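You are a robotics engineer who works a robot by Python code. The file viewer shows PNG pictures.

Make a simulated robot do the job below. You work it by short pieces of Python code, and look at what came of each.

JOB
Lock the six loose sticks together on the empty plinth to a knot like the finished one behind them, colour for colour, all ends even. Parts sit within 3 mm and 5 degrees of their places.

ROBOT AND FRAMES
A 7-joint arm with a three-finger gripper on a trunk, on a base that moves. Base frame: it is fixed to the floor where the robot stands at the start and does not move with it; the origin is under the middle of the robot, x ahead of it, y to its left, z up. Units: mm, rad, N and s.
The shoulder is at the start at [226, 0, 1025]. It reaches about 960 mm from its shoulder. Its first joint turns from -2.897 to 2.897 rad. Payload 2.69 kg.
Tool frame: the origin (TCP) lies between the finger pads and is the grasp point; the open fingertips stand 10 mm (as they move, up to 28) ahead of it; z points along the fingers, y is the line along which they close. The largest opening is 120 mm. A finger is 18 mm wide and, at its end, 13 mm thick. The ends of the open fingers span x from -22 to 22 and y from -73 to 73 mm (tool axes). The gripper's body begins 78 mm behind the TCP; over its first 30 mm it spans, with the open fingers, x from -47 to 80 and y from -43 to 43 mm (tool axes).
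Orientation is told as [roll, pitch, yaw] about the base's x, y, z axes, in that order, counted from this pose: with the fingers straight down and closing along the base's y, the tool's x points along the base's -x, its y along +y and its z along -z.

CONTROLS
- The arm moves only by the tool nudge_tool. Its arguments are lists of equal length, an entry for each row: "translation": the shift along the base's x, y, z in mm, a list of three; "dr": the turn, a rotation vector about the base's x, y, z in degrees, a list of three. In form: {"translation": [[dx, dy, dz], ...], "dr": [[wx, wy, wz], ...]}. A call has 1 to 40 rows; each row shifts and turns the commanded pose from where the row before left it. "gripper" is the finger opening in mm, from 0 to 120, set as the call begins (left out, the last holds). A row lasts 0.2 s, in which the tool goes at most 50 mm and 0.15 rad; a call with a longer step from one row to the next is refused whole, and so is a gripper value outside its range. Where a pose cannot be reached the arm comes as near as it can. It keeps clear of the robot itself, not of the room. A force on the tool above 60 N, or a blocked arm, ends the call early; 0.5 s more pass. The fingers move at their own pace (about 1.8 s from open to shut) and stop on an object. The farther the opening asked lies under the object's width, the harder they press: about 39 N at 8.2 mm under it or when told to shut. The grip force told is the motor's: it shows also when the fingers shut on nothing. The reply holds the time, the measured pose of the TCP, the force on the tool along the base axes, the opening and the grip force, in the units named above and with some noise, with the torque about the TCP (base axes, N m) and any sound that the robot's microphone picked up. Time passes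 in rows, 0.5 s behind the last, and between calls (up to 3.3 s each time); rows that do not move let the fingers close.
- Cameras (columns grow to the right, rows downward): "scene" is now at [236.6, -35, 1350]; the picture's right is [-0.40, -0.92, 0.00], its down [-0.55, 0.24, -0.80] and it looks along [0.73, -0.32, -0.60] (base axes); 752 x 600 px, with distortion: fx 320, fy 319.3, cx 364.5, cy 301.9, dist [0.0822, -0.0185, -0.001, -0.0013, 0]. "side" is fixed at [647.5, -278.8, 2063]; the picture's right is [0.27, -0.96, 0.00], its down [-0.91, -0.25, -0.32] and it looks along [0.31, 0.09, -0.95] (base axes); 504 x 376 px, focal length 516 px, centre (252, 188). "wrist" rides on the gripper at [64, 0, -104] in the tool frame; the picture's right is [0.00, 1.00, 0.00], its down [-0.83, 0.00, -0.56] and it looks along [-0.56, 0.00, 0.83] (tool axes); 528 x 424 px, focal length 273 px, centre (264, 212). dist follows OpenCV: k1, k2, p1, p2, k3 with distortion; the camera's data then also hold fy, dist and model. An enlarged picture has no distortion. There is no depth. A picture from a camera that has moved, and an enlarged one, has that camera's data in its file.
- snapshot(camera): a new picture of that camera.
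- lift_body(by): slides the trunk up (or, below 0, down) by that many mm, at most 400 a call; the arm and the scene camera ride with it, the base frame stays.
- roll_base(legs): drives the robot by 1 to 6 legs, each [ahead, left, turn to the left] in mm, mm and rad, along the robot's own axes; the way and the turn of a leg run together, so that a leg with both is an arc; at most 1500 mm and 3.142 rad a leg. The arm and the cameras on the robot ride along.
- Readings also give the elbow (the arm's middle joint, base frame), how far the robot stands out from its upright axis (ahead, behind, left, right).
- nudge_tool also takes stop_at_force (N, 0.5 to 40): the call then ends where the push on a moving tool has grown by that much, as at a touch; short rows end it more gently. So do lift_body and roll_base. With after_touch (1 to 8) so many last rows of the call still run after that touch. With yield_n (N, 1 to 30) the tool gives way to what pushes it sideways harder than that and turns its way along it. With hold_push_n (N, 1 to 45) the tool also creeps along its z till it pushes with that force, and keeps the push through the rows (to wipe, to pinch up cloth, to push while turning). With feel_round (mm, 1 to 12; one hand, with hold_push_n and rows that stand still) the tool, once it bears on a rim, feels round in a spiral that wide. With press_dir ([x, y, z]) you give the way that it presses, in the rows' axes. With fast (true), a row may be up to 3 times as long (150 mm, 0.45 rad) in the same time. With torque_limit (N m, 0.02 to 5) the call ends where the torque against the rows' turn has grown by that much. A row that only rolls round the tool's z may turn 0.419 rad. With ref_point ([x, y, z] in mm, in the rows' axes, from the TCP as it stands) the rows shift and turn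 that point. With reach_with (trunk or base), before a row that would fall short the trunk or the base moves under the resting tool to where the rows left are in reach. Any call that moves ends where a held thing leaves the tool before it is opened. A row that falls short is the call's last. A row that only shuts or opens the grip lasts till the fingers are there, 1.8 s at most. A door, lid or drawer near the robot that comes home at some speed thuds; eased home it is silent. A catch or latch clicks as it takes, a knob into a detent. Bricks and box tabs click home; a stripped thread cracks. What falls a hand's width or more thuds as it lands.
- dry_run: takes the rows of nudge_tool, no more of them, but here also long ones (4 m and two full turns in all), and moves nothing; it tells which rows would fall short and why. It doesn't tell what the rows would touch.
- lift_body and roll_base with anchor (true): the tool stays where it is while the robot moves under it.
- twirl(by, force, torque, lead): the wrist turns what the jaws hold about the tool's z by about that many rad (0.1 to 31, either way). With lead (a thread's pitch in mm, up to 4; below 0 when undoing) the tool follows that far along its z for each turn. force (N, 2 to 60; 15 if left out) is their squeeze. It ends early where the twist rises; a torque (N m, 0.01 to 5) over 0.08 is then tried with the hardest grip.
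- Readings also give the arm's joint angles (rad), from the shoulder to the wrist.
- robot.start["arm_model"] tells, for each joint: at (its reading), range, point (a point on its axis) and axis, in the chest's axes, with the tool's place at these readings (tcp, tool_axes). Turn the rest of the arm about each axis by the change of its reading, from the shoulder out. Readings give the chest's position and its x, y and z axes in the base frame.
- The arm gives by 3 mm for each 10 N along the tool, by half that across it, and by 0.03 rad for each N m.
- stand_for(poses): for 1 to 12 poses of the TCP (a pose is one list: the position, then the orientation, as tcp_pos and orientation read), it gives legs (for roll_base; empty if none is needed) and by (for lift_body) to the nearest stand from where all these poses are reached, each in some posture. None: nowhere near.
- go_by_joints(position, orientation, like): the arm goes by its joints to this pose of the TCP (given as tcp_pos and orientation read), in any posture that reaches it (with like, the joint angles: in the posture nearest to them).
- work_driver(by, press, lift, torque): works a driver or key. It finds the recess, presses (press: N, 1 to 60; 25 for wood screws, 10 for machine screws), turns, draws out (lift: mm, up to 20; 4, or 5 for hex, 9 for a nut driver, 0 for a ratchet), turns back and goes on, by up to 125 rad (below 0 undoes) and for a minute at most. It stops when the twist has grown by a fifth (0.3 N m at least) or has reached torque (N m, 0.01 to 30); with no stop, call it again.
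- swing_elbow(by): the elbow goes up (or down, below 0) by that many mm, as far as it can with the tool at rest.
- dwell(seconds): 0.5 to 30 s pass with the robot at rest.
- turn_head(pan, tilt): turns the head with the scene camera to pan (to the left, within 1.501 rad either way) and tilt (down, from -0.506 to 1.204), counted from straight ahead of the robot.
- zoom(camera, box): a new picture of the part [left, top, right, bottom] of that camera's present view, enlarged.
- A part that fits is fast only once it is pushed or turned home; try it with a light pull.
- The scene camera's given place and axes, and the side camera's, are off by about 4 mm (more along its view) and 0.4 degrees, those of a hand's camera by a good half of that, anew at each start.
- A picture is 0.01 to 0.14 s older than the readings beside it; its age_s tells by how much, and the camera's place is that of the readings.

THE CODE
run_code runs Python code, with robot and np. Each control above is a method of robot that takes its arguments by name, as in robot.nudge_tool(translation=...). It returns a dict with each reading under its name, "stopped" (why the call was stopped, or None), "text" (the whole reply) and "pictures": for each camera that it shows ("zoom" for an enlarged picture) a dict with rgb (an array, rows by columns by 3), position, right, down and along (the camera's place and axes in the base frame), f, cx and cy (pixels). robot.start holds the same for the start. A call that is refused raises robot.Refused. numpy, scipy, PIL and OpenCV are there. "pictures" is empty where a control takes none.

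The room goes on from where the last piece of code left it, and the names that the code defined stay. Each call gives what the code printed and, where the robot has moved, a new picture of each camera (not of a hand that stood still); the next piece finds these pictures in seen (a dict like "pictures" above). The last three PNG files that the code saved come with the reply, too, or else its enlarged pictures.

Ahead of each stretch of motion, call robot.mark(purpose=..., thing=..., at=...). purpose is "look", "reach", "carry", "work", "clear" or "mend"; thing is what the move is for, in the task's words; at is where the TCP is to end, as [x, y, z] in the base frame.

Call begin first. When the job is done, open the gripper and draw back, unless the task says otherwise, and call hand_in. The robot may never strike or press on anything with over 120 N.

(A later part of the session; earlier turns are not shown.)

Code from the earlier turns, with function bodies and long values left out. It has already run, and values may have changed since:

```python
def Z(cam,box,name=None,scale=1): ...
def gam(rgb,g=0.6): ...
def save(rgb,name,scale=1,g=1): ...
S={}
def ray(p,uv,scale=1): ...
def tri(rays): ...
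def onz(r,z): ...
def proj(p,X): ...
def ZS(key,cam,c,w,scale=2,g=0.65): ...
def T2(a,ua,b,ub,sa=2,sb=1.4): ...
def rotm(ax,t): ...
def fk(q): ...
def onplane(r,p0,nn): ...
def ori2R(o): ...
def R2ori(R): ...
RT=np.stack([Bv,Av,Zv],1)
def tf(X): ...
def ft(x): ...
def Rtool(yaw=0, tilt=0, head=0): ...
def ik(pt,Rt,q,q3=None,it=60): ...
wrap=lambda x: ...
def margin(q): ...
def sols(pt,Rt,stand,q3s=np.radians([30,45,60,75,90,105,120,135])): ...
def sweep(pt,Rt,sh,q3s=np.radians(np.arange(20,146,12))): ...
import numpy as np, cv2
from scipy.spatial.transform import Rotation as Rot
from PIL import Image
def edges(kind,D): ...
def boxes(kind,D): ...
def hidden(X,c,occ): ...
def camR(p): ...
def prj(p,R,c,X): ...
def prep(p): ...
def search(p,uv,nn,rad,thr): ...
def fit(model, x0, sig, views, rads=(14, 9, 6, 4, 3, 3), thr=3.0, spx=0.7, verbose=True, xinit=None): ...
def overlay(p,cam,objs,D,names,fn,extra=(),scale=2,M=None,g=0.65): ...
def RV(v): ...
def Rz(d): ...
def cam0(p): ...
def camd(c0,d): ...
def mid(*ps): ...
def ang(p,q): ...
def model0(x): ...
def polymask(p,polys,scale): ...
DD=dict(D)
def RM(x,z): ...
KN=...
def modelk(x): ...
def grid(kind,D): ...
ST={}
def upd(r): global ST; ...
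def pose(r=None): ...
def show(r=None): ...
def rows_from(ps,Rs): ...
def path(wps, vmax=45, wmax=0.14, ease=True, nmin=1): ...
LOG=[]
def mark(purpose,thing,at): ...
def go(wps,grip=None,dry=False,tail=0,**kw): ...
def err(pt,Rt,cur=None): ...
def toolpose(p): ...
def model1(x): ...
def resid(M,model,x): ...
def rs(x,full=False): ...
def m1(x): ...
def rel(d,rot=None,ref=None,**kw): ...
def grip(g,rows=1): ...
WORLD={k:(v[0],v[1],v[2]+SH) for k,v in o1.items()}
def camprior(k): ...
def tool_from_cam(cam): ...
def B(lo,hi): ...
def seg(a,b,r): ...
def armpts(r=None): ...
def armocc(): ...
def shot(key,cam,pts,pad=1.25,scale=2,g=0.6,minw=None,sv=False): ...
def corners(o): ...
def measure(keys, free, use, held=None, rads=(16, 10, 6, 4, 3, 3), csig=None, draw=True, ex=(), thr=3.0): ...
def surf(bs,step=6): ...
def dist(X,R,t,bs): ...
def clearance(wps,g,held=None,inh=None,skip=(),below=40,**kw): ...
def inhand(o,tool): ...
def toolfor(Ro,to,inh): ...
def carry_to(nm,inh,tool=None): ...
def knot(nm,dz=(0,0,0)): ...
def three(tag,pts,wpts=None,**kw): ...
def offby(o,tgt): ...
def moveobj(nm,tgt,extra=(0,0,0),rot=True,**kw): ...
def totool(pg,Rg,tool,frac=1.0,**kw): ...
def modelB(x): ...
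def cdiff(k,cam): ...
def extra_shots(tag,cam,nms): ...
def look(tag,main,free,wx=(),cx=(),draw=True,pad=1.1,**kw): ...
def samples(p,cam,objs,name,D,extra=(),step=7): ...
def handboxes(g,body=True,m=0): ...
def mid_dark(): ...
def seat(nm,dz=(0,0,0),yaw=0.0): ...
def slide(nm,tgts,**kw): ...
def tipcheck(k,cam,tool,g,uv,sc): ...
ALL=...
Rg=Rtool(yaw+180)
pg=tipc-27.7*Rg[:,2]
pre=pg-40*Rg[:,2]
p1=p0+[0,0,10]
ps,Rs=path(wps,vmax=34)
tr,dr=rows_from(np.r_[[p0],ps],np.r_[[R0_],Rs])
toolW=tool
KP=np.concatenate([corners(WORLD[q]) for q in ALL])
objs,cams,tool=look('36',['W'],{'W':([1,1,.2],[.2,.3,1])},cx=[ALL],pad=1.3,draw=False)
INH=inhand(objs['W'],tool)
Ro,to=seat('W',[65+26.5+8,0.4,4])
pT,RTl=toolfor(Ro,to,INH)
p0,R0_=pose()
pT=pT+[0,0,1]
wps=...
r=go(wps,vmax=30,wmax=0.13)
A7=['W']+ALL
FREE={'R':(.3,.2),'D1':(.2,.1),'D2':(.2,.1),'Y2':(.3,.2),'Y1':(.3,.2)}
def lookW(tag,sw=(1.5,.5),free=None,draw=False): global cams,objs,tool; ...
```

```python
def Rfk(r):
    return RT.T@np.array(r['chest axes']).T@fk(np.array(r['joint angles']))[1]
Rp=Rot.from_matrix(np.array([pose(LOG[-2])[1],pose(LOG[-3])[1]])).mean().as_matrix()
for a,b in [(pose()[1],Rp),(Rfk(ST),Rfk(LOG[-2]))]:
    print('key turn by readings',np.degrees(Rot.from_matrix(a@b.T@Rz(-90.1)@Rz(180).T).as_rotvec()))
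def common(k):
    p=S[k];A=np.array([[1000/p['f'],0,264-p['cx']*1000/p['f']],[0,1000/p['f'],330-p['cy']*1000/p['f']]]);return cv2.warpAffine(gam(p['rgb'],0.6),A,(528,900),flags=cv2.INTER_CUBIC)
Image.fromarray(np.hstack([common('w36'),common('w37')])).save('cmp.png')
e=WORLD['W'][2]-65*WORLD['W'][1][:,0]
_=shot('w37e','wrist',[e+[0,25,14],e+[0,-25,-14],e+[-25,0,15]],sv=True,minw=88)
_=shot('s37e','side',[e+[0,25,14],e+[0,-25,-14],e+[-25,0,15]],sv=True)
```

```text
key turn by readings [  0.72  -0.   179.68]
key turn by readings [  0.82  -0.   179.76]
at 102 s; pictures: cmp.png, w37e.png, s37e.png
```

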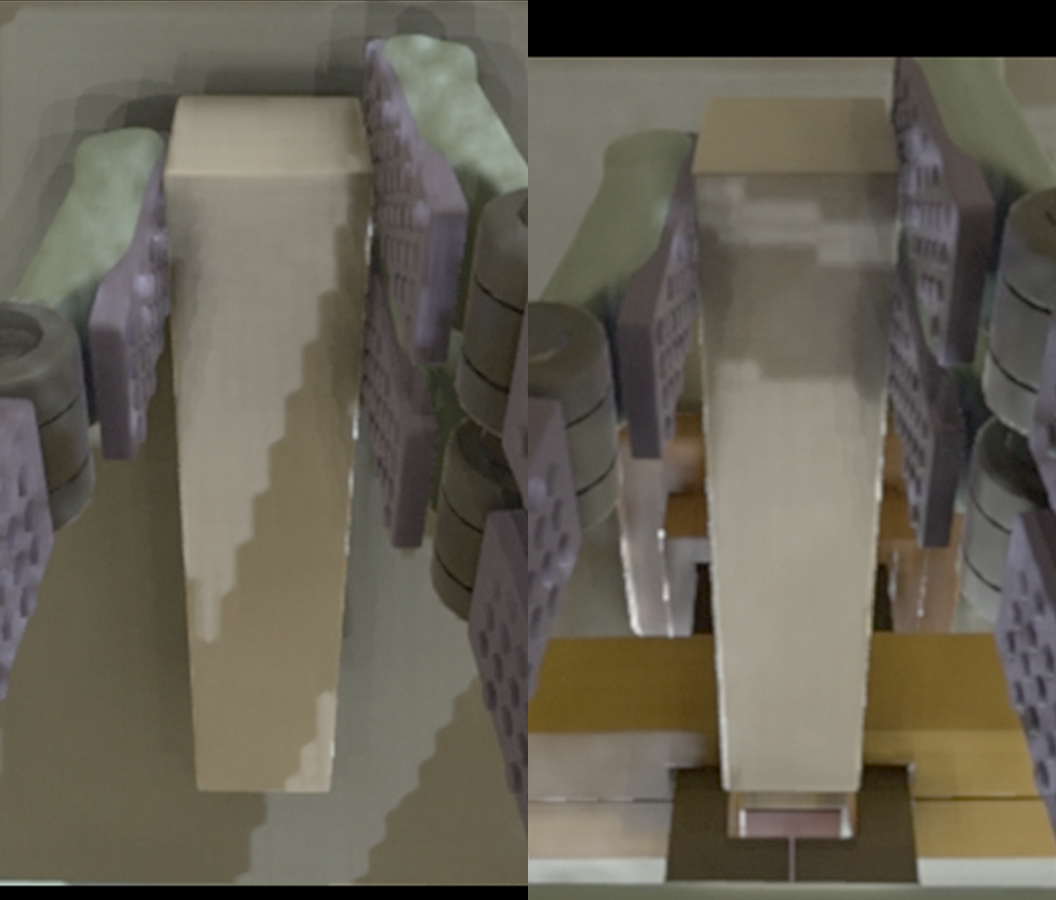

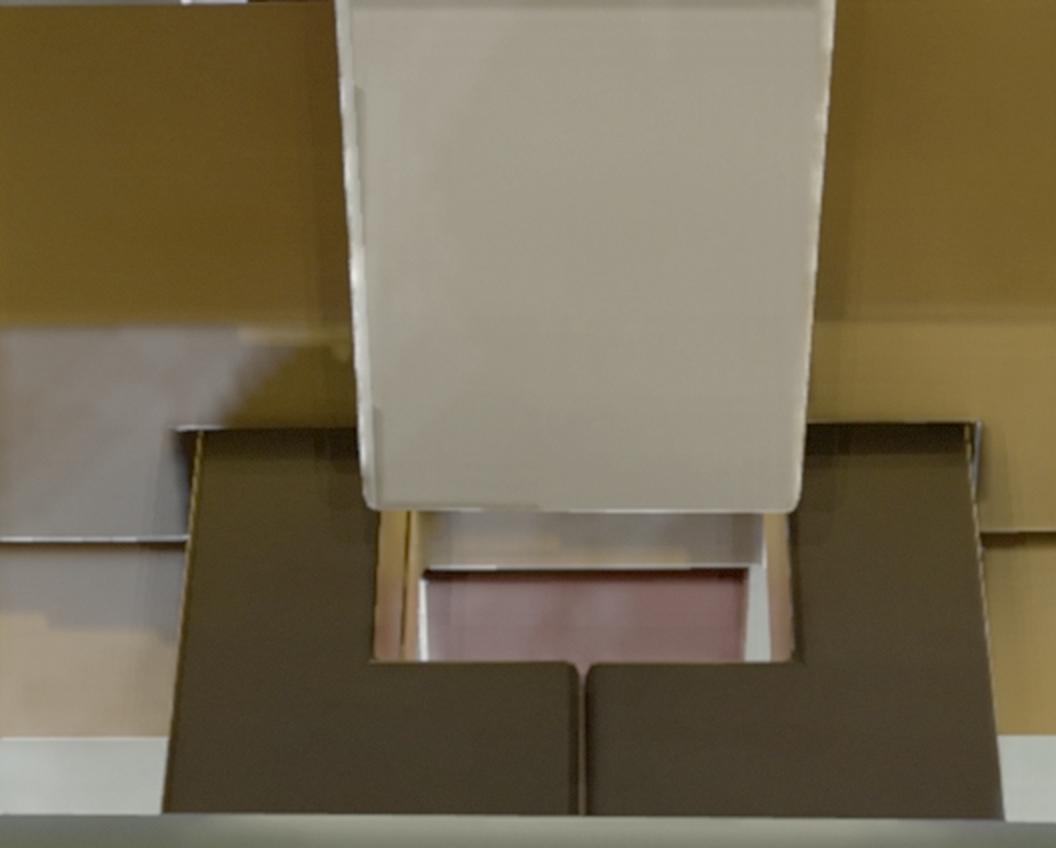

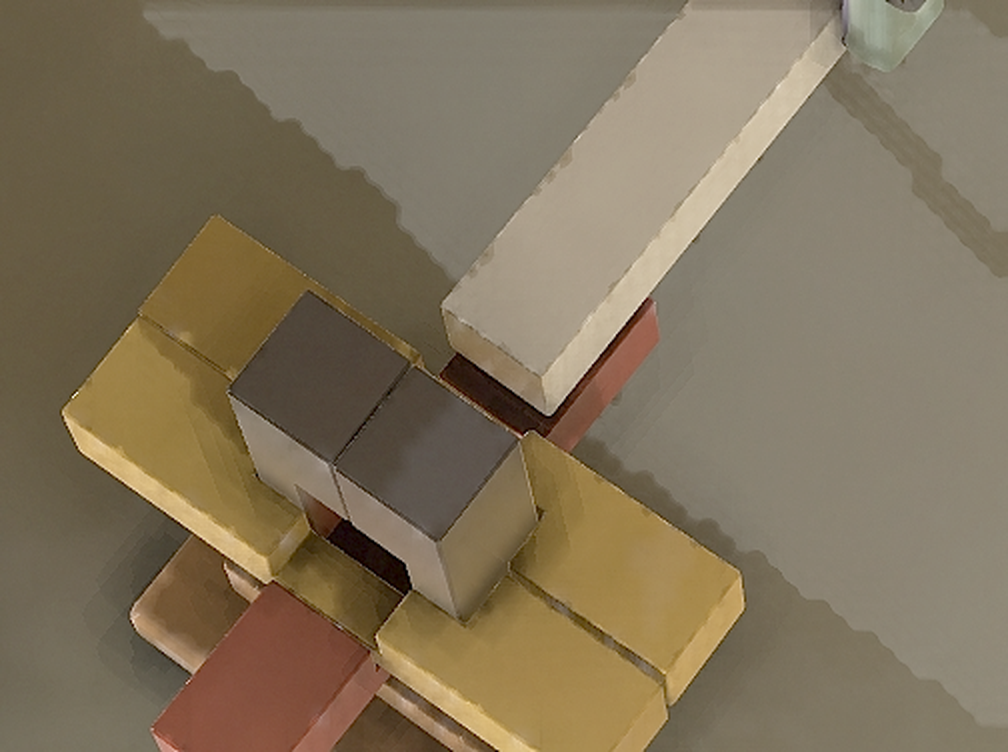

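```python
def lead(): o=WORLD['W'];return o[2]-65*o[1][:,0]
def keymove(pts,rot=(0,0,0),**kw):
    o=WORLD['W'];e=lead();p,R=pose();Rr=RV(rot);wps=[(p,R)]
    for q in pts: wps.append((np.array(q,float)+Rr@(p-e),Rr@R))
    r=go(wps,**kw)
    d=np.array(pts[-1],float)-e if not r['stopped'] else pose()[0]-p
    WORLD['W']=(o[0],Rr@o[1],e+d+Rr@(o[2]-e));return r
mark('carry','white key stick',pose()[0]+[-4,0,-2])
r=keymove([[947.6,273.15,891.75]],rot=(0.3,-0.6,0.15),vmax=1.5,nmin=3,tail=1)
def lookW(tag,sw=(1.5,.5),free=None,draw=False):
    global objs,cams,tool
    e=lead();shot('w'+tag+'e','wrist',[e+[0,25,14],e+[0,-25,-14],np.array([931.3,272.7,907])],minw=100)
    ks=three(tag,np.concatenate([corners(WORLD[q]) for q in A7]),pad=1.05)
    objs,cams,tool=measure(['w'+tag+'e']+ks,{'W':sw,**(free or FREE)},A7,draw=False)
    for k in A7: WORLD[k]=objs[k]
    o=WORLD['W'];print('darks',mid_dark(),'key off',offby(o,seat('W')),'lead end',lead(),'in hand',inhand(o,tool)[1])
    print('red top',WORLD['R'][2][2]+12.55,'Y2',WORLD['Y2'][2],'Y1',WORLD['Y1'][2])
    overlay(S['w'+tag+'e'],cams['w'+tag+'e'],objs,DD,A7,'o_we',g=0.55)
    if draw: overlay(S['c'+tag],cams['c'+tag],objs,DD,A7,'o_c',g=0.55,scale=1.5);overlay(S['s'+tag],cams['s'+tag],objs,DD,A7,'o_s',g=0.55)
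lookW('38',(1.5,.25))
```

```text
t 103.2 tcp(b,a,z) [1064.69  272.13  915.1 ] F [-0.15 -0.17 -0.7 ] gap 25.8 grip 34.7 stopped None
  q [-0.58  1.81  1.51  1.49  1.33  1.64 -0.57] elbow [ 744.  436. 1115.] chest z 1026.5
{"joints allow a turn about the tool's z of": [3.491, -2.443]}
n 1357 median |r| px 0.28
  w38e W 65 0.36;  w38e Y1 12 0.74;  w38e Y2 61 0.51;  w38e R 7 1.01;  w38e D1 30 0.17;  w38e D2 30 0.30;  w38e P 10 0.61;  s38 W 76 0.15;  s38 Y1 97 0.14;  s38 Y2 54 0.25;  s38 R 54 0.18;  s38 D1 30 0.37;  s38 D2 26 0.18;  s38 P 19 0.18;  c38 W 65 0.34;  c38 Y1 173 0.28;  c38 Y2 68 0.20;  c38 R 93 0.53;  c38 D1 68 0.41;  c38 D2 58 0.40;  c38 P 76 0.21;  w38 W 97 0.72;  w38 Y1 3 0.51;  w38 Y2 31 0.26;  w38 R 2 1.17;  w38 D1 14 0.31;  w38 D2 16 0.35;  w38 P 22 0.86;
  W at [1013.26  273.08  892.21] moved [ 0.66 -0.07  0.81 -0.05 -0.44  0.16] sd [0.13 0.1  0.17 0.18 0.11 0.07]
  R at [919.4  272.42 865.59] moved [ 0.1   0.    0.06 -0.08  0.19  0.03] sd [0.13 0.08 0.21 0.16 0.16 0.08]
  D1 at [918.78 259.8  878.81] moved [ 0.03  0.07 -0.11  0.04  0.01  0.03] sd [0.11 0.07 0.1  0.07 0.09 0.09]
  D2 at [918.76 285.62 878.83] moved [ 0.   -0.05 -0.09 -0.    0.01 -0.03] sd [0.1  0.07 0.1  0.07 0.09 0.1 ]
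  Y2 at [932.59 273.26 877.71] moved [ 0.06  0.02 -0.13  0.1  -0.01  0.02] sd [0.09 0.06 0.1  0.08 0.17 0.08]
  Y1 at [906.11 272.12 877.86] moved [-0.06  0.01  0.09  0.02  0.06 -0.04] sd [0.1  0.06 0.15 0.12 0.16 0.08]
  cam c [-0.57  0.23  0.76  0.05 -0.02  0.01]
  cam s [-0.01  0.    0.    0.   -0.    0.  ]
  cam w [-0.   -1.48 -0.35 -0.17 -0.18 -0.06]
  tool [1066.14  272.96  914.58] minus reading [ 1.44  0.83 -0.52] [0.22 0.21 0.07]
darks [918.77 272.71 878.82] key off (array([-94.49,  -0.37,  -1.59]), array([ 0.24,  0.13, -0.16])) lead end [948.26 272.91 892.06] in hand [-52.93  -0.2   22.25]
red top 878.1421956252696 Y2 [932.59 273.26 877.71] Y1 [906.11 272.12 877.86]
at 103 s; pictures: scene, wrist, side, o_we.png
```

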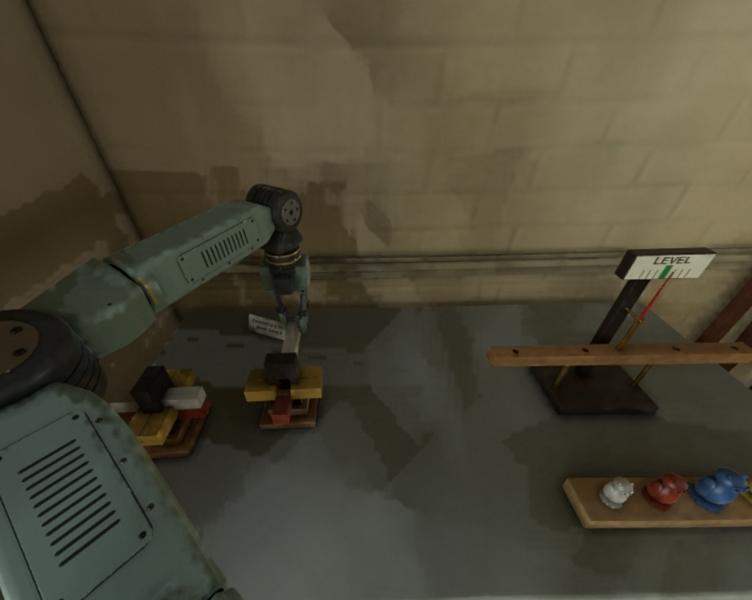

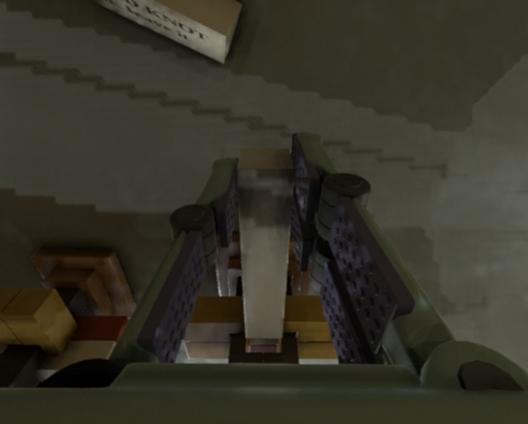

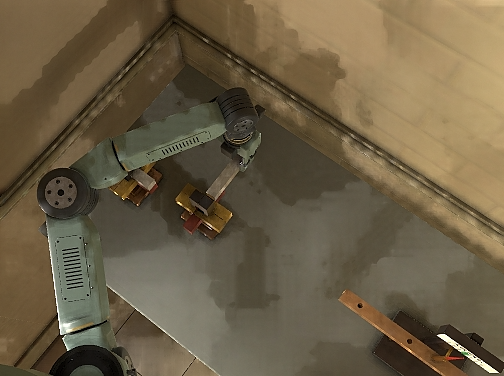

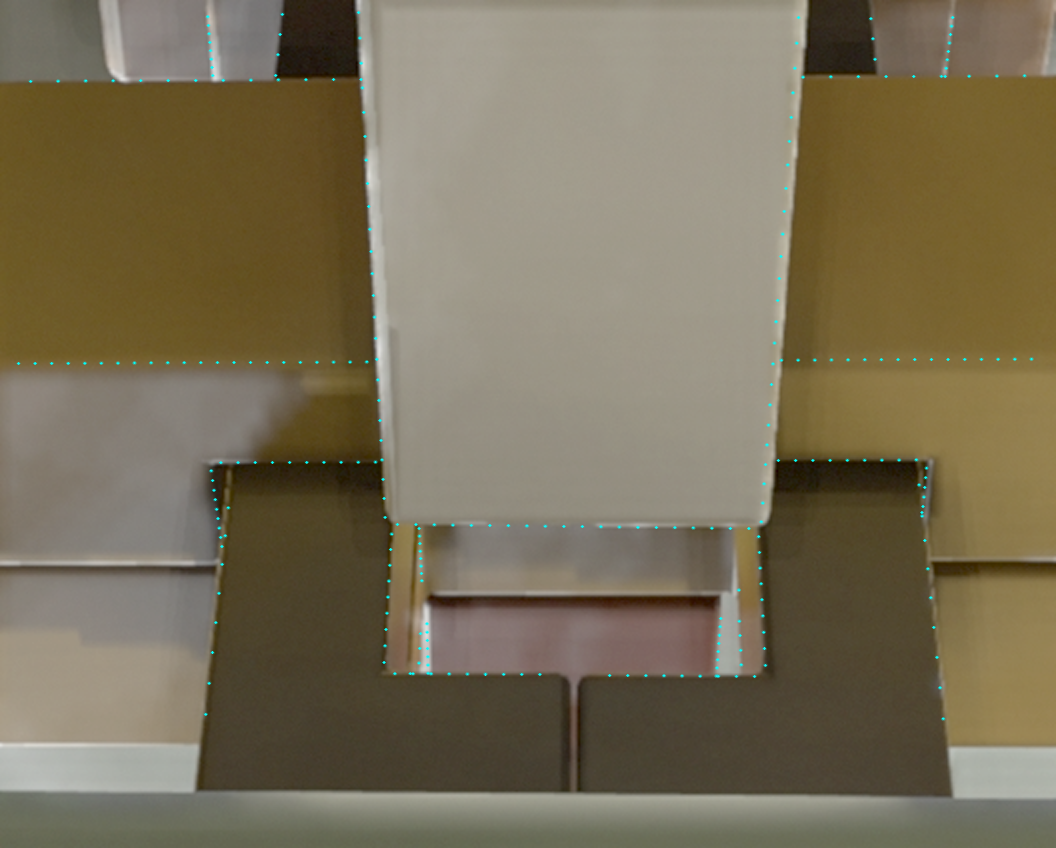

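```python
mark('work','white key stick',pose()[0]+[-14,0,-0.3])
e=lead();r=keymove([[947.3,273.0,891.85],[934.3,272.9,891.8]],vmax=1.2,stop_at_force=2.5,tail=1)
lookW('39',(1.5,.25))
```

```text
t 106.4 tcp(b,a,z) [1053.    272.46  915.6 ] F [0.09 0.89 0.1 ] gap 25.8 grip 34.7 stopped None
  q [-0.61  1.82  1.51  1.55  1.33  1.64 -0.6 ] elbow [ 734.  443. 1117.] chest z 1026.5
{"joints allow a turn about the tool's z of": [3.491, -2.443]}
n 1373 median |r| px 0.32
  w39e W 76 0.33;  w39e Y1 17 0.19;  w39e Y2 65 0.37;  w39e D1 27 0.21;  w39e D2 27 0.32;  w39e P 4 0.17;  s39 W 68 0.32;  s39 Y1 98 0.28;  s39 Y2 50 0.19;  s39 R 68 0.18;  s39 D1 31 0.35;  s39 D2 27 0.23;  s39 P 20 0.15;  c39 W 62 0.42;  c39 Y1 168 0.32;  c39 Y2 70 0.30;  c39 R 99 0.40;  c39 D1 70 0.45;  c39 D2 60 0.43;  c39 P 78 0.18;  w39 W 109 0.40;  w39 Y1 8 0.25;  w39 Y2 27 0.49;  w39 D1 15 0.29;  w39 D2 15 0.43;  w39 P 14 0.62;
  W at [999.11 272.87 894.  ] moved [-0.19 -0.21  2.06  0.09  0.59  0.09] sd [0.22 0.1  0.17 0.18 0.12 0.08]
  R at [919.27 272.42 865.54] moved [-0.14 -0.   -0.06 -0.04  0.06  0.05] sd [0.13 0.08 0.22 0.16 0.15 0.07]
  D1 at [918.75 259.86 878.84] moved [-0.03  0.06  0.03  0.06 -0.    0.04] sd [0.11 0.07 0.11 0.07 0.09 0.09]
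  D2 at [918.7  285.49 878.84] moved [-0.05 -0.13  0.02 -0.05  0.02 -0.02] sd [0.1  0.07 0.11 0.07 0.09 0.09]
  Y2 at [932.56 272.98 877.8 ] moved [-0.02 -0.29  0.09 -0.03 -0.01 -0.69] sd [0.09 0.06 0.1  0.08 0.16 0.08]
  Y1 at [906.27 272.22 877.5 ] moved [ 0.17  0.09 -0.36  0.01 -0.    0.05] sd [0.08 0.07 0.11 0.08 0.16 0.07]
  cam c [-0.44  0.43  0.76  0.08 -0.05 -0.03]
  cam s [ 0. -0.  0.  0.  0. -0.]
  cam w [ 0.64 -2.29  2.08  0.02 -0.24 -0.05]
  tool [1051.48  272.71  914.45] minus reading [-1.52  0.25 -1.15] [0.33 0.14 0.06]
darks [918.72 272.68 878.84] key off (array([-80.39,  -0.19,  -3.36]), array([ 0.15, -0.47, -0.24])) lead end [934.11 272.59 894.53] in hand [-52.5  -0.   20.1]
red top 878.0866199698349 Y2 [932.56 272.98 877.8 ] Y1 [906.27 272.22 877.5 ]
at 106 s; pictures: scene, wrist, side, o_we.png
```

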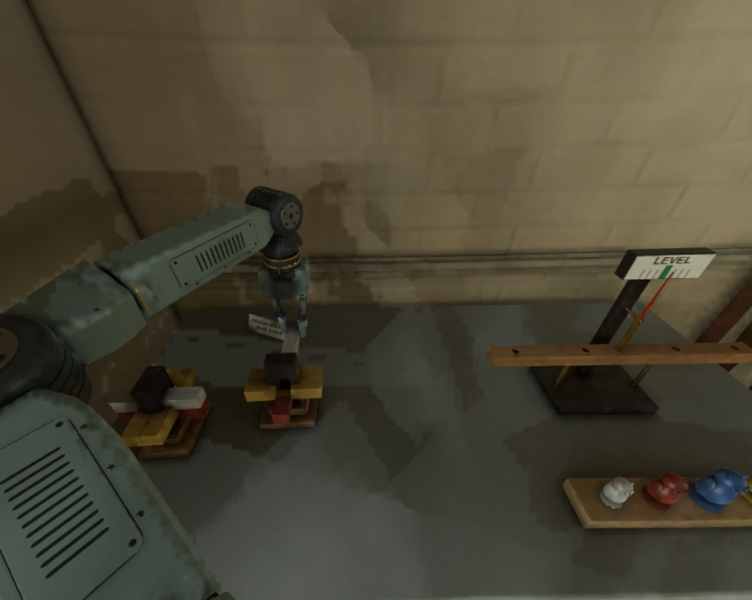

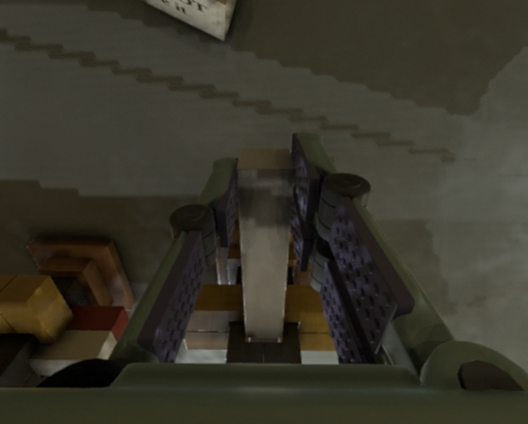

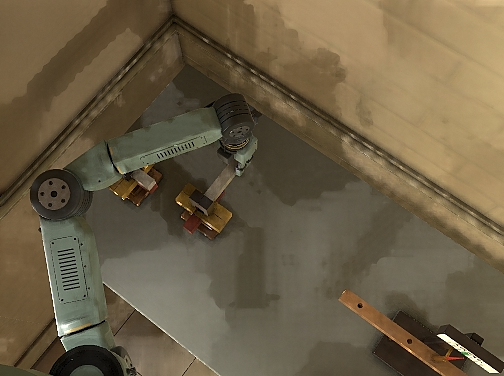

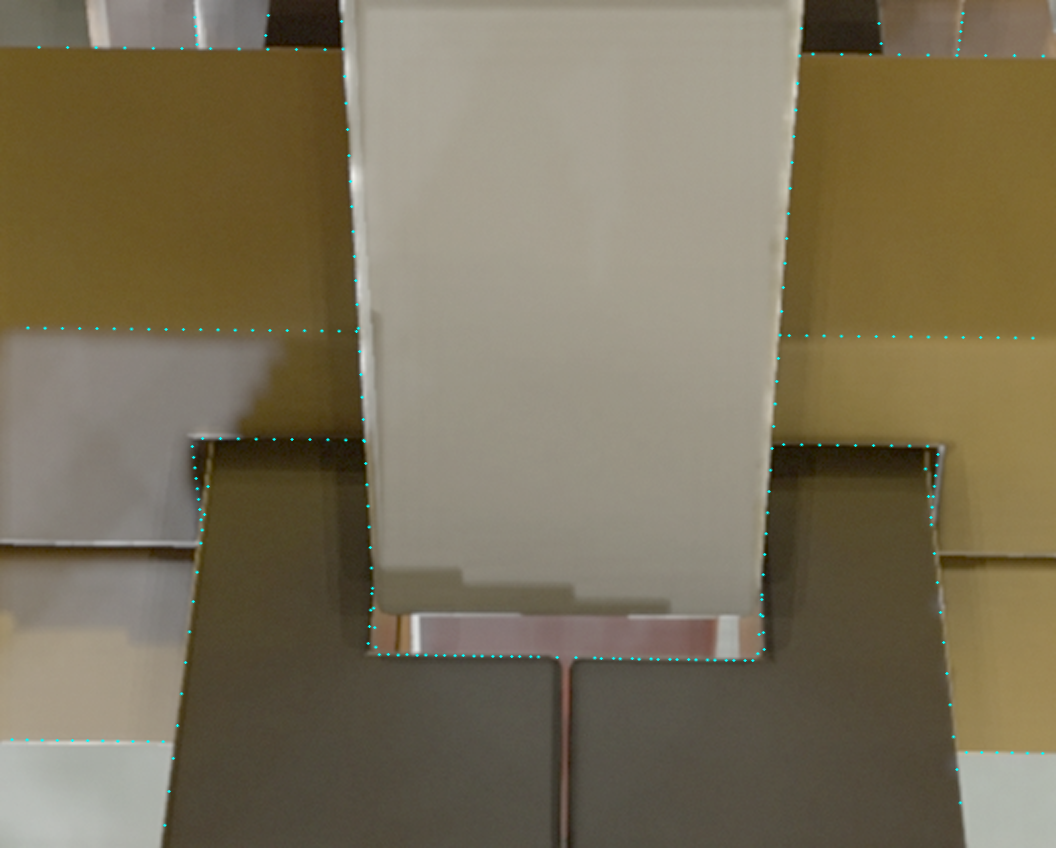

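```python
import inspect
print({k:(v[0],np.round(v[2],2)) for k,v in WORLD.items()})
print(WORLD['W'])
print(INH)
print(pose())
```

```text
{'D1': ('notch', array([918.75, 259.86, 878.84])), 'D2': ('notch', array([918.7 , 285.49, 878.84])), 'R': ('notch', array([919.27, 272.42, 865.54])), 'W': ('key', array([999.11, 272.87, 894.  ])), 'Y1': ('yel', array([906.27, 272.22, 877.5 ])), 'Y2': ('yel', array([932.56, 272.98, 877.8 ])), 'P': ('plinth', array([918.85, 272.4 , 831.62])), 'FDL': ('notch', array([873.71, 468.74, 879.09])), 'FDR': ('notch', array([899.82, 469.18, 878.86])), 'FR': ('notch', array([886.88, 468.92, 866.27])), 'FW': ('key', array([886.92, 468.92, 891.44])), 'FYN': ('yel', array([886.86, 455.83, 878.41])), 'FYF': ('yel', array([886.93, 482.03, 878.43])), 'FP': ('plinth', array([887.09, 469.04, 831.72]))}
('key', array([[ 1.  , -0.  ,  0.01],
       [ 0.  ,  1.  ,  0.  ],
       [-0.01, -0.  ,  1.  ]]), array([999.11, 272.87, 894.  ]))
(array([[ 1.  , -0.  , -0.01],
       [-0.  , -1.  , -0.  ],
       [-0.01,  0.  , -1.  ]]), array([-52.47,  -0.07,  21.29]))
(array([1053.  ,  272.46,  915.6 ]), array([[ 1.  ,  0.  ,  0.01],
       [ 0.  , -1.  ,  0.01],
       [ 0.01, -0.01, -1.  ]]))
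at 106 s; pictures: none, as the robot has not moved
```

```python
WORLD['W']=('key',np.eye(3),np.array([999.11,272.87,891.9]))
print(FREE)
e=lead();shot('w40e','wrist',[e+[0,25,14],e+[0,-25,-14],np.array([931.3,272.7,907])],minw=100)
ks=three('40',np.concatenate([corners(WORLD[q]) for q in A7]),pad=1.05)
print(ks)
```

```text
{'R': (0.3, 0.2), 'D1': (0.2, 0.1), 'D2': (0.2, 0.1), 'Y2': (0.3, 0.2), 'Y1': (0.3, 0.2)}
['s40', 'c40', 'w40']
at 106 s; pictures: 530_zoom.png, 532_zoom.png, 534_zoom.png
```

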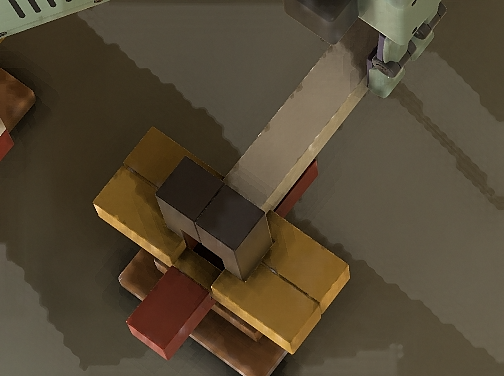

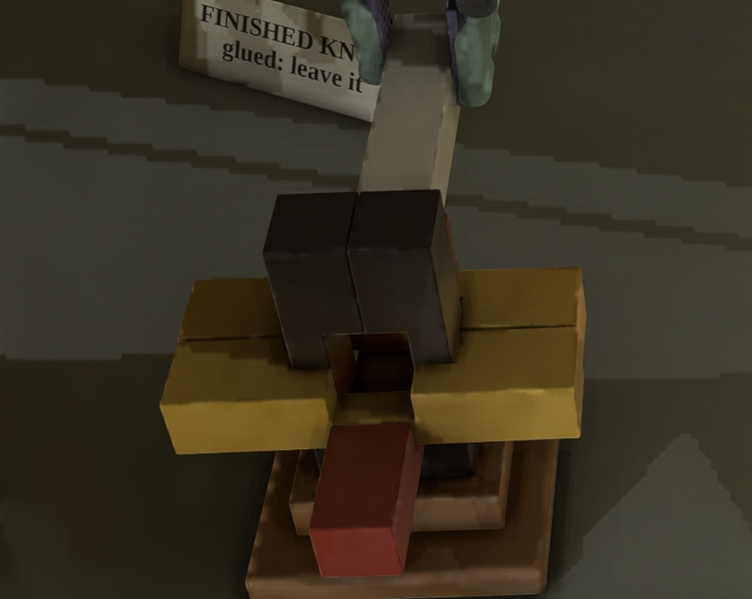

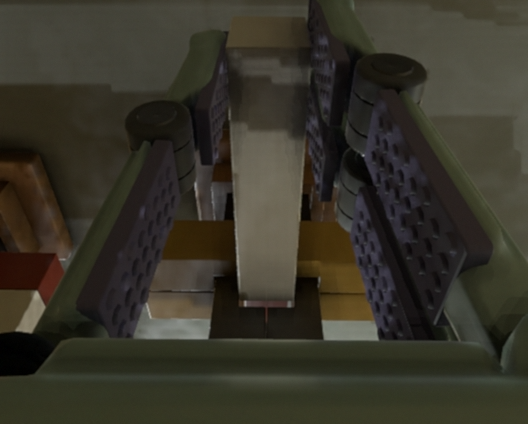

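```python
objs,cams,tool=measure(['w40e']+ks,{'W':(1.0,.3),**FREE},A7,draw=False,rads=(4,3,3,3))
o=objs['W'];print('lead',o[2]-65*o[1][:,0],'rot',np.degrees(Rot.from_matrix(o[1]).as_rotvec()),'in hand',inhand(o,tool)[1])
overlay(S['w40e'],cams['w40e'],objs,DD,A7,'o_we',g=0.55)
save(S['w40e']['rgb'],'raw_we',2,0.55)
```

```text
n 1235 median |r| px 0.35
  w40e W 56 1.21;  w40e Y1 2 1.05;  w40e Y2 15 0.83;  w40e R 1 0.60;  w40e D1 29 0.65;  w40e D2 25 0.46;  w40e P 1 1.17;  s40 W 61 0.23;  s40 Y1 97 0.15;  s40 Y2 50 0.26;  s40 R 62 0.18;  s40 D1 31 0.37;  s40 D2 27 0.26;  s40 P 20 0.15;  c40 W 64 0.40;  c40 Y1 168 0.29;  c40 Y2 70 0.16;  c40 R 98 0.48;  c40 D1 70 0.32;  c40 D2 60 0.39;  c40 P 80 0.26;  w40 W 93 1.54;  w40 Y1 1 3.15;  w40 Y2 11 1.36;  w40 R 2 0.62;  w40 D1 16 0.43;  w40 D2 15 0.54;  w40 P 10 0.98;
  W at [1000.8   273.24  892.29] moved [ 1.69  0.37  0.39 -0.01  0.22  0.18] sd [0.24 0.1  0.17 0.22 0.17 0.08]
  R at [919.27 272.42 865.55] moved [ 0.    0.    0.01  0.01  0.04 -0.07] sd [0.13 0.08 0.22 0.16 0.15 0.07]
  D1 at [918.81 259.92 878.71] moved [ 0.06  0.06 -0.13  0.02  0.01  0.03] sd [0.11 0.08 0.11 0.08 0.09 0.09]
  D2 at [918.63 285.42 878.88] moved [-0.07 -0.07  0.04 -0.03  0.02 -0.03] sd [0.11 0.08 0.11 0.08 0.09 0.1 ]
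  Y2 at [932.61 272.91 877.78] moved [ 0.05 -0.06 -0.02  0.05  0.06 -0.16] sd [0.1  0.07 0.12 0.11 0.18 0.1 ]
  Y1 at [906.13 272.11 877.76] moved [-0.14 -0.11  0.25 -0.01  0.03 -0.02] sd [0.1  0.07 0.16 0.12 0.16 0.09]
  cam c [-0.63  0.48  0.63  0.07 -0.02  0.01]
  cam s [ 0.  0.  0. -0.  0. -0.]
  cam w [-0.87 -0.32  0.68 -0.02  0.06 -0.33]
  tool [1050.52  273.57  916.76] minus reading [-2.48  1.11  1.16] [0.23 0.18 0.46]
lead [935.8  273.03 892.54] rot [-0.01  0.22  0.18] in hand [-49.86   0.16  24.18]
at 106 s; pictures: o_we.png, raw_we.png
```

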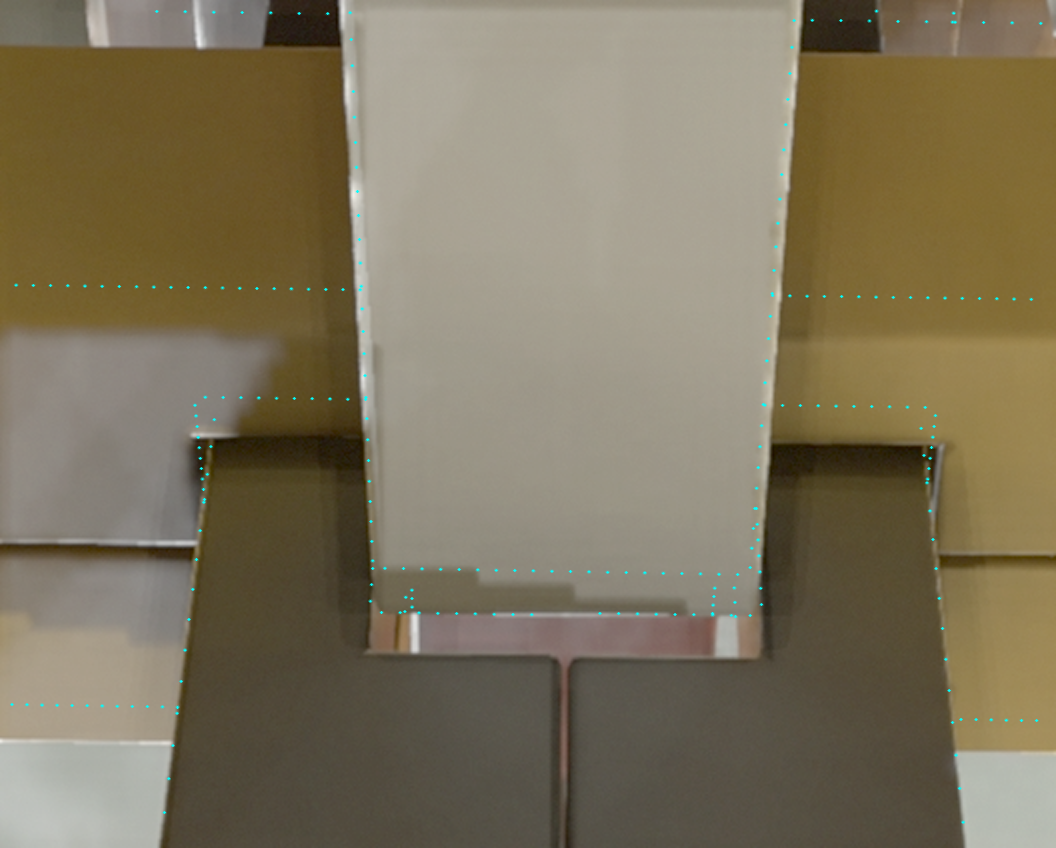

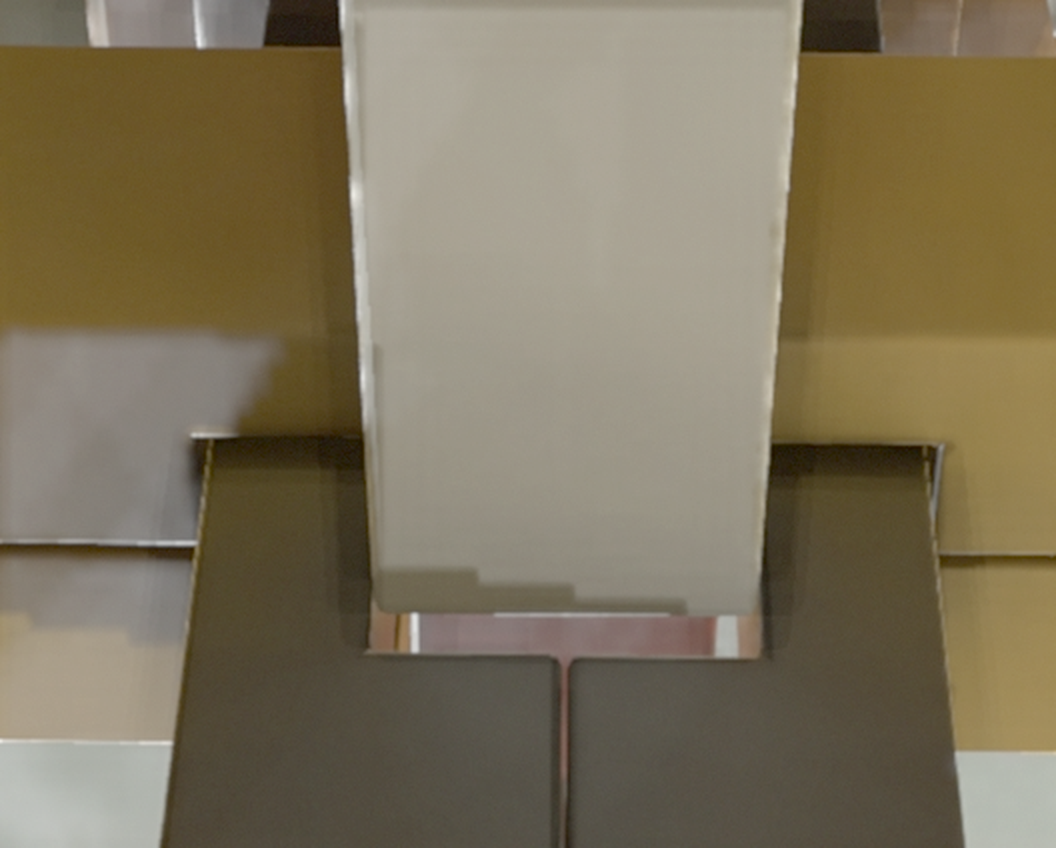

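```python
_cp0=camprior
CAMFIX={}
def camprior(k):
    return CAMFIX[k] if k in CAMFIX else _cp0(k)
def lookW2(tag,keys=None,sw=(1.0,.3),draw=False,free=None):
    global objs,cams,tool
    if keys is None:
        e=lead();shot('w'+tag+'e','wrist',[np.array([931.3,272.7+30,915]),np.array([931.3,272.7-30,878]),np.array([945,272.7,890])],minw=100)
        keys=['w'+tag+'e']+three(tag,np.concatenate([corners(WORLD[q]) for q in A7]),pad=1.05)
    for k in keys: CAMFIX.pop(k,None)
    nW=[q for q in A7 if q!='W']
    o=WORLD['W'];kb=(o[1],o[2],[(np.array([-67,-13.5,-14.5]),np.array([67,13.5,14.5]))])
    objs,cams,tool=measure(keys,{'W':(.001,.001),**(free or FREE)},A7,draw=False)
    for k in keys: CAMFIX[k]=cams[k]
    objs,cams,tool=measure(keys,{'W':sw,**(free or FREE)},A7,draw=False,rads=(8,6,4,3,3),csig={'w':[.5,.5,.5,.1,.1,.1]})
    o=objs['W'];print('lead',o[2]-65*o[1][:,0],'rot',np.degrees(Rot.from_matrix(o[1]).as_rotvec()),'in hand',inhand(o,tool)[1])
    overlay(S[keys[0]],cams[keys[0]],objs,DD,A7,'o_we',g=0.55)
    if draw: overlay(S[keys[2]],cams[keys[2]],objs,DD,A7,'o_c',g=0.55,scale=1.5);overlay(S[keys[1]],cams[keys[1]],objs,DD,A7,'o_s',g=0.55)
lookW2('40',['w40e']+ks,draw=True)
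```

```text
n 1375 median |r| px 0.37
  w40e W 72 0.54;  w40e Y1 21 0.13;  w40e Y2 70 0.35;  w40e R 4 1.16;  w40e D1 31 0.23;  w40e D2 28 0.29;  w40e P 3 0.20;  s40 W 58 0.55;  s40 Y1 97 0.24;  s40 Y2 50 0.39;  s40 R 58 0.23;  s40 D1 31 0.27;  s40 D2 27 0.20;  s40 P 20 0.20;  c40 W 62 0.62;  c40 Y1 168 0.33;  c40 Y2 70 0.27;  c40 R 97 0.48;  c40 D1 71 0.31;  c40 D2 60 0.37;  c40 P 80 0.38;  w40 W 109 0.75;  w40 Y1 9 0.10;  w40 Y2 30 0.60;  w40 R 2 0.99;  w40 D1 17 0.28;  w40 D2 15 0.32;  w40 P 15 0.66;
  W at [999.11 272.87 891.9 ] moved [ 0.  0.  0. -0. -0.  0.] sd [0. 0. 0. 0. 0. 0.]
  R at [919.29 272.32 865.49] moved [ 0.02 -0.09 -0.04  0.04  0.08 -0.13] sd [0.12 0.07 0.2  0.16 0.15 0.07]
  D1 at [918.68 259.67 878.95] moved [-0.07 -0.19  0.11  0.04 -0.02  0.01] sd [0.1  0.06 0.07 0.07 0.09 0.09]
  D2 at [918.65 285.41 878.97] moved [-0.06 -0.09  0.12  0.01  0.01 -0.02] sd [0.1  0.06 0.07 0.07 0.09 0.09]
  Y2 at [932.51 272.78 877.9 ] moved [-0.05 -0.2   0.1   0.04 -0.02 -0.24] sd [0.07 0.05 0.07 0.08 0.15 0.08]
  Y1 at [906.12 272.01 877.75] moved [-0.15 -0.21  0.25  0.02  0.06 -0.09] sd [0.07 0.05 0.08 0.07 0.16 0.07]
  cam c [-0.81 -0.18  0.86 -0.02  0.03  0.1 ]
  cam s [ 0.03  0.03  0.   -0.    0.   -0.  ]
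  cam w [ 0.88 -3.11  1.62 -0.16 -0.25  0.  ]
  tool [1052.09  272.49  914.58] minus reading [-0.91  0.03 -1.02] [0.3  0.33 0.01]
n 1385 median |r| px 0.32
  w40e W 71 0.42;  w40e Y1 22 0.13;  w40e Y2 70 0.37;  w40e R 5 0.44;  w40e D1 32 0.26;  w40e D2 28 0.31;  w40e P 6 0.33;  s40 W 58 0.18;  s40 Y1 97 0.25;  s40 Y2 50 0.28;  s40 R 58 0.25;  s40 D1 31 0.31;  s40 D2 27 0.20;  s40 P 20 0.15;  c40 W 64 0.32;  c40 Y1 168 0.33;  c40 Y2 70 0.24;  c40 R 97 0.48;  c40 D1 71 0.31;  c40 D2 60 0.34;  c40 P 80 0.30;  w40 W 109 0.71;  w40 Y1 8 0.18;  w40 Y2 30 0.59;  w40 R 2 0.90;  w40 D1 17 0.27;  w40 D2 15 0.29;  w40 P 19 0.73;
  W at [999.64 273.14 892.15] moved [ 0.53  0.27  0.25  0.16 -0.38  0.11] sd [0.17 0.09 0.15 0.2  0.1  0.07]
  R at [919.32 272.43 865.42] moved [ 0.06  0.01 -0.12 -0.01  0.05 -0.11] sd [0.12 0.07 0.2  0.16 0.15 0.07]
  D1 at [918.76 259.77 878.79] moved [ 0.01 -0.08 -0.05  0.03 -0.    0.01] sd [0.1  0.07 0.1  0.07 0.09 0.09]
  D2 at [918.71 285.52 878.81] moved [ 0.01  0.03 -0.03 -0.    0.02 -0.02] sd [0.1  0.07 0.1  0.07 0.09 0.09]
  Y2 at [932.61 272.9  877.75] moved [ 0.05 -0.08 -0.05  0.06 -0.01 -0.19] sd [0.08 0.06 0.1  0.08 0.15 0.08]
  Y1 at [906.21 272.11 877.6 ] moved [-0.07 -0.11  0.09  0.04  0.03 -0.03] sd [0.07 0.06 0.1  0.07 0.16 0.07]
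  cam c [ 0.1   0.43 -0.08  0.05 -0.03 -0.05]
  cam s [-0.01 -0.01  0.    0.   -0.    0.  ]
  cam w [-0.37 -0.21  0.09 -0.01  0.04 -0.08]
  tool [1052.19  272.79  914.4 ] minus reading [-0.81  0.33 -1.2 ] [0.32 0.33 0.1 ]
lead [934.64 273.02 891.72] rot [ 0.16 -0.38  0.11] in hand [-52.62  -0.21  22.08]
at 106 s; pictures: o_we.png, o_c.png, o_s.png
```

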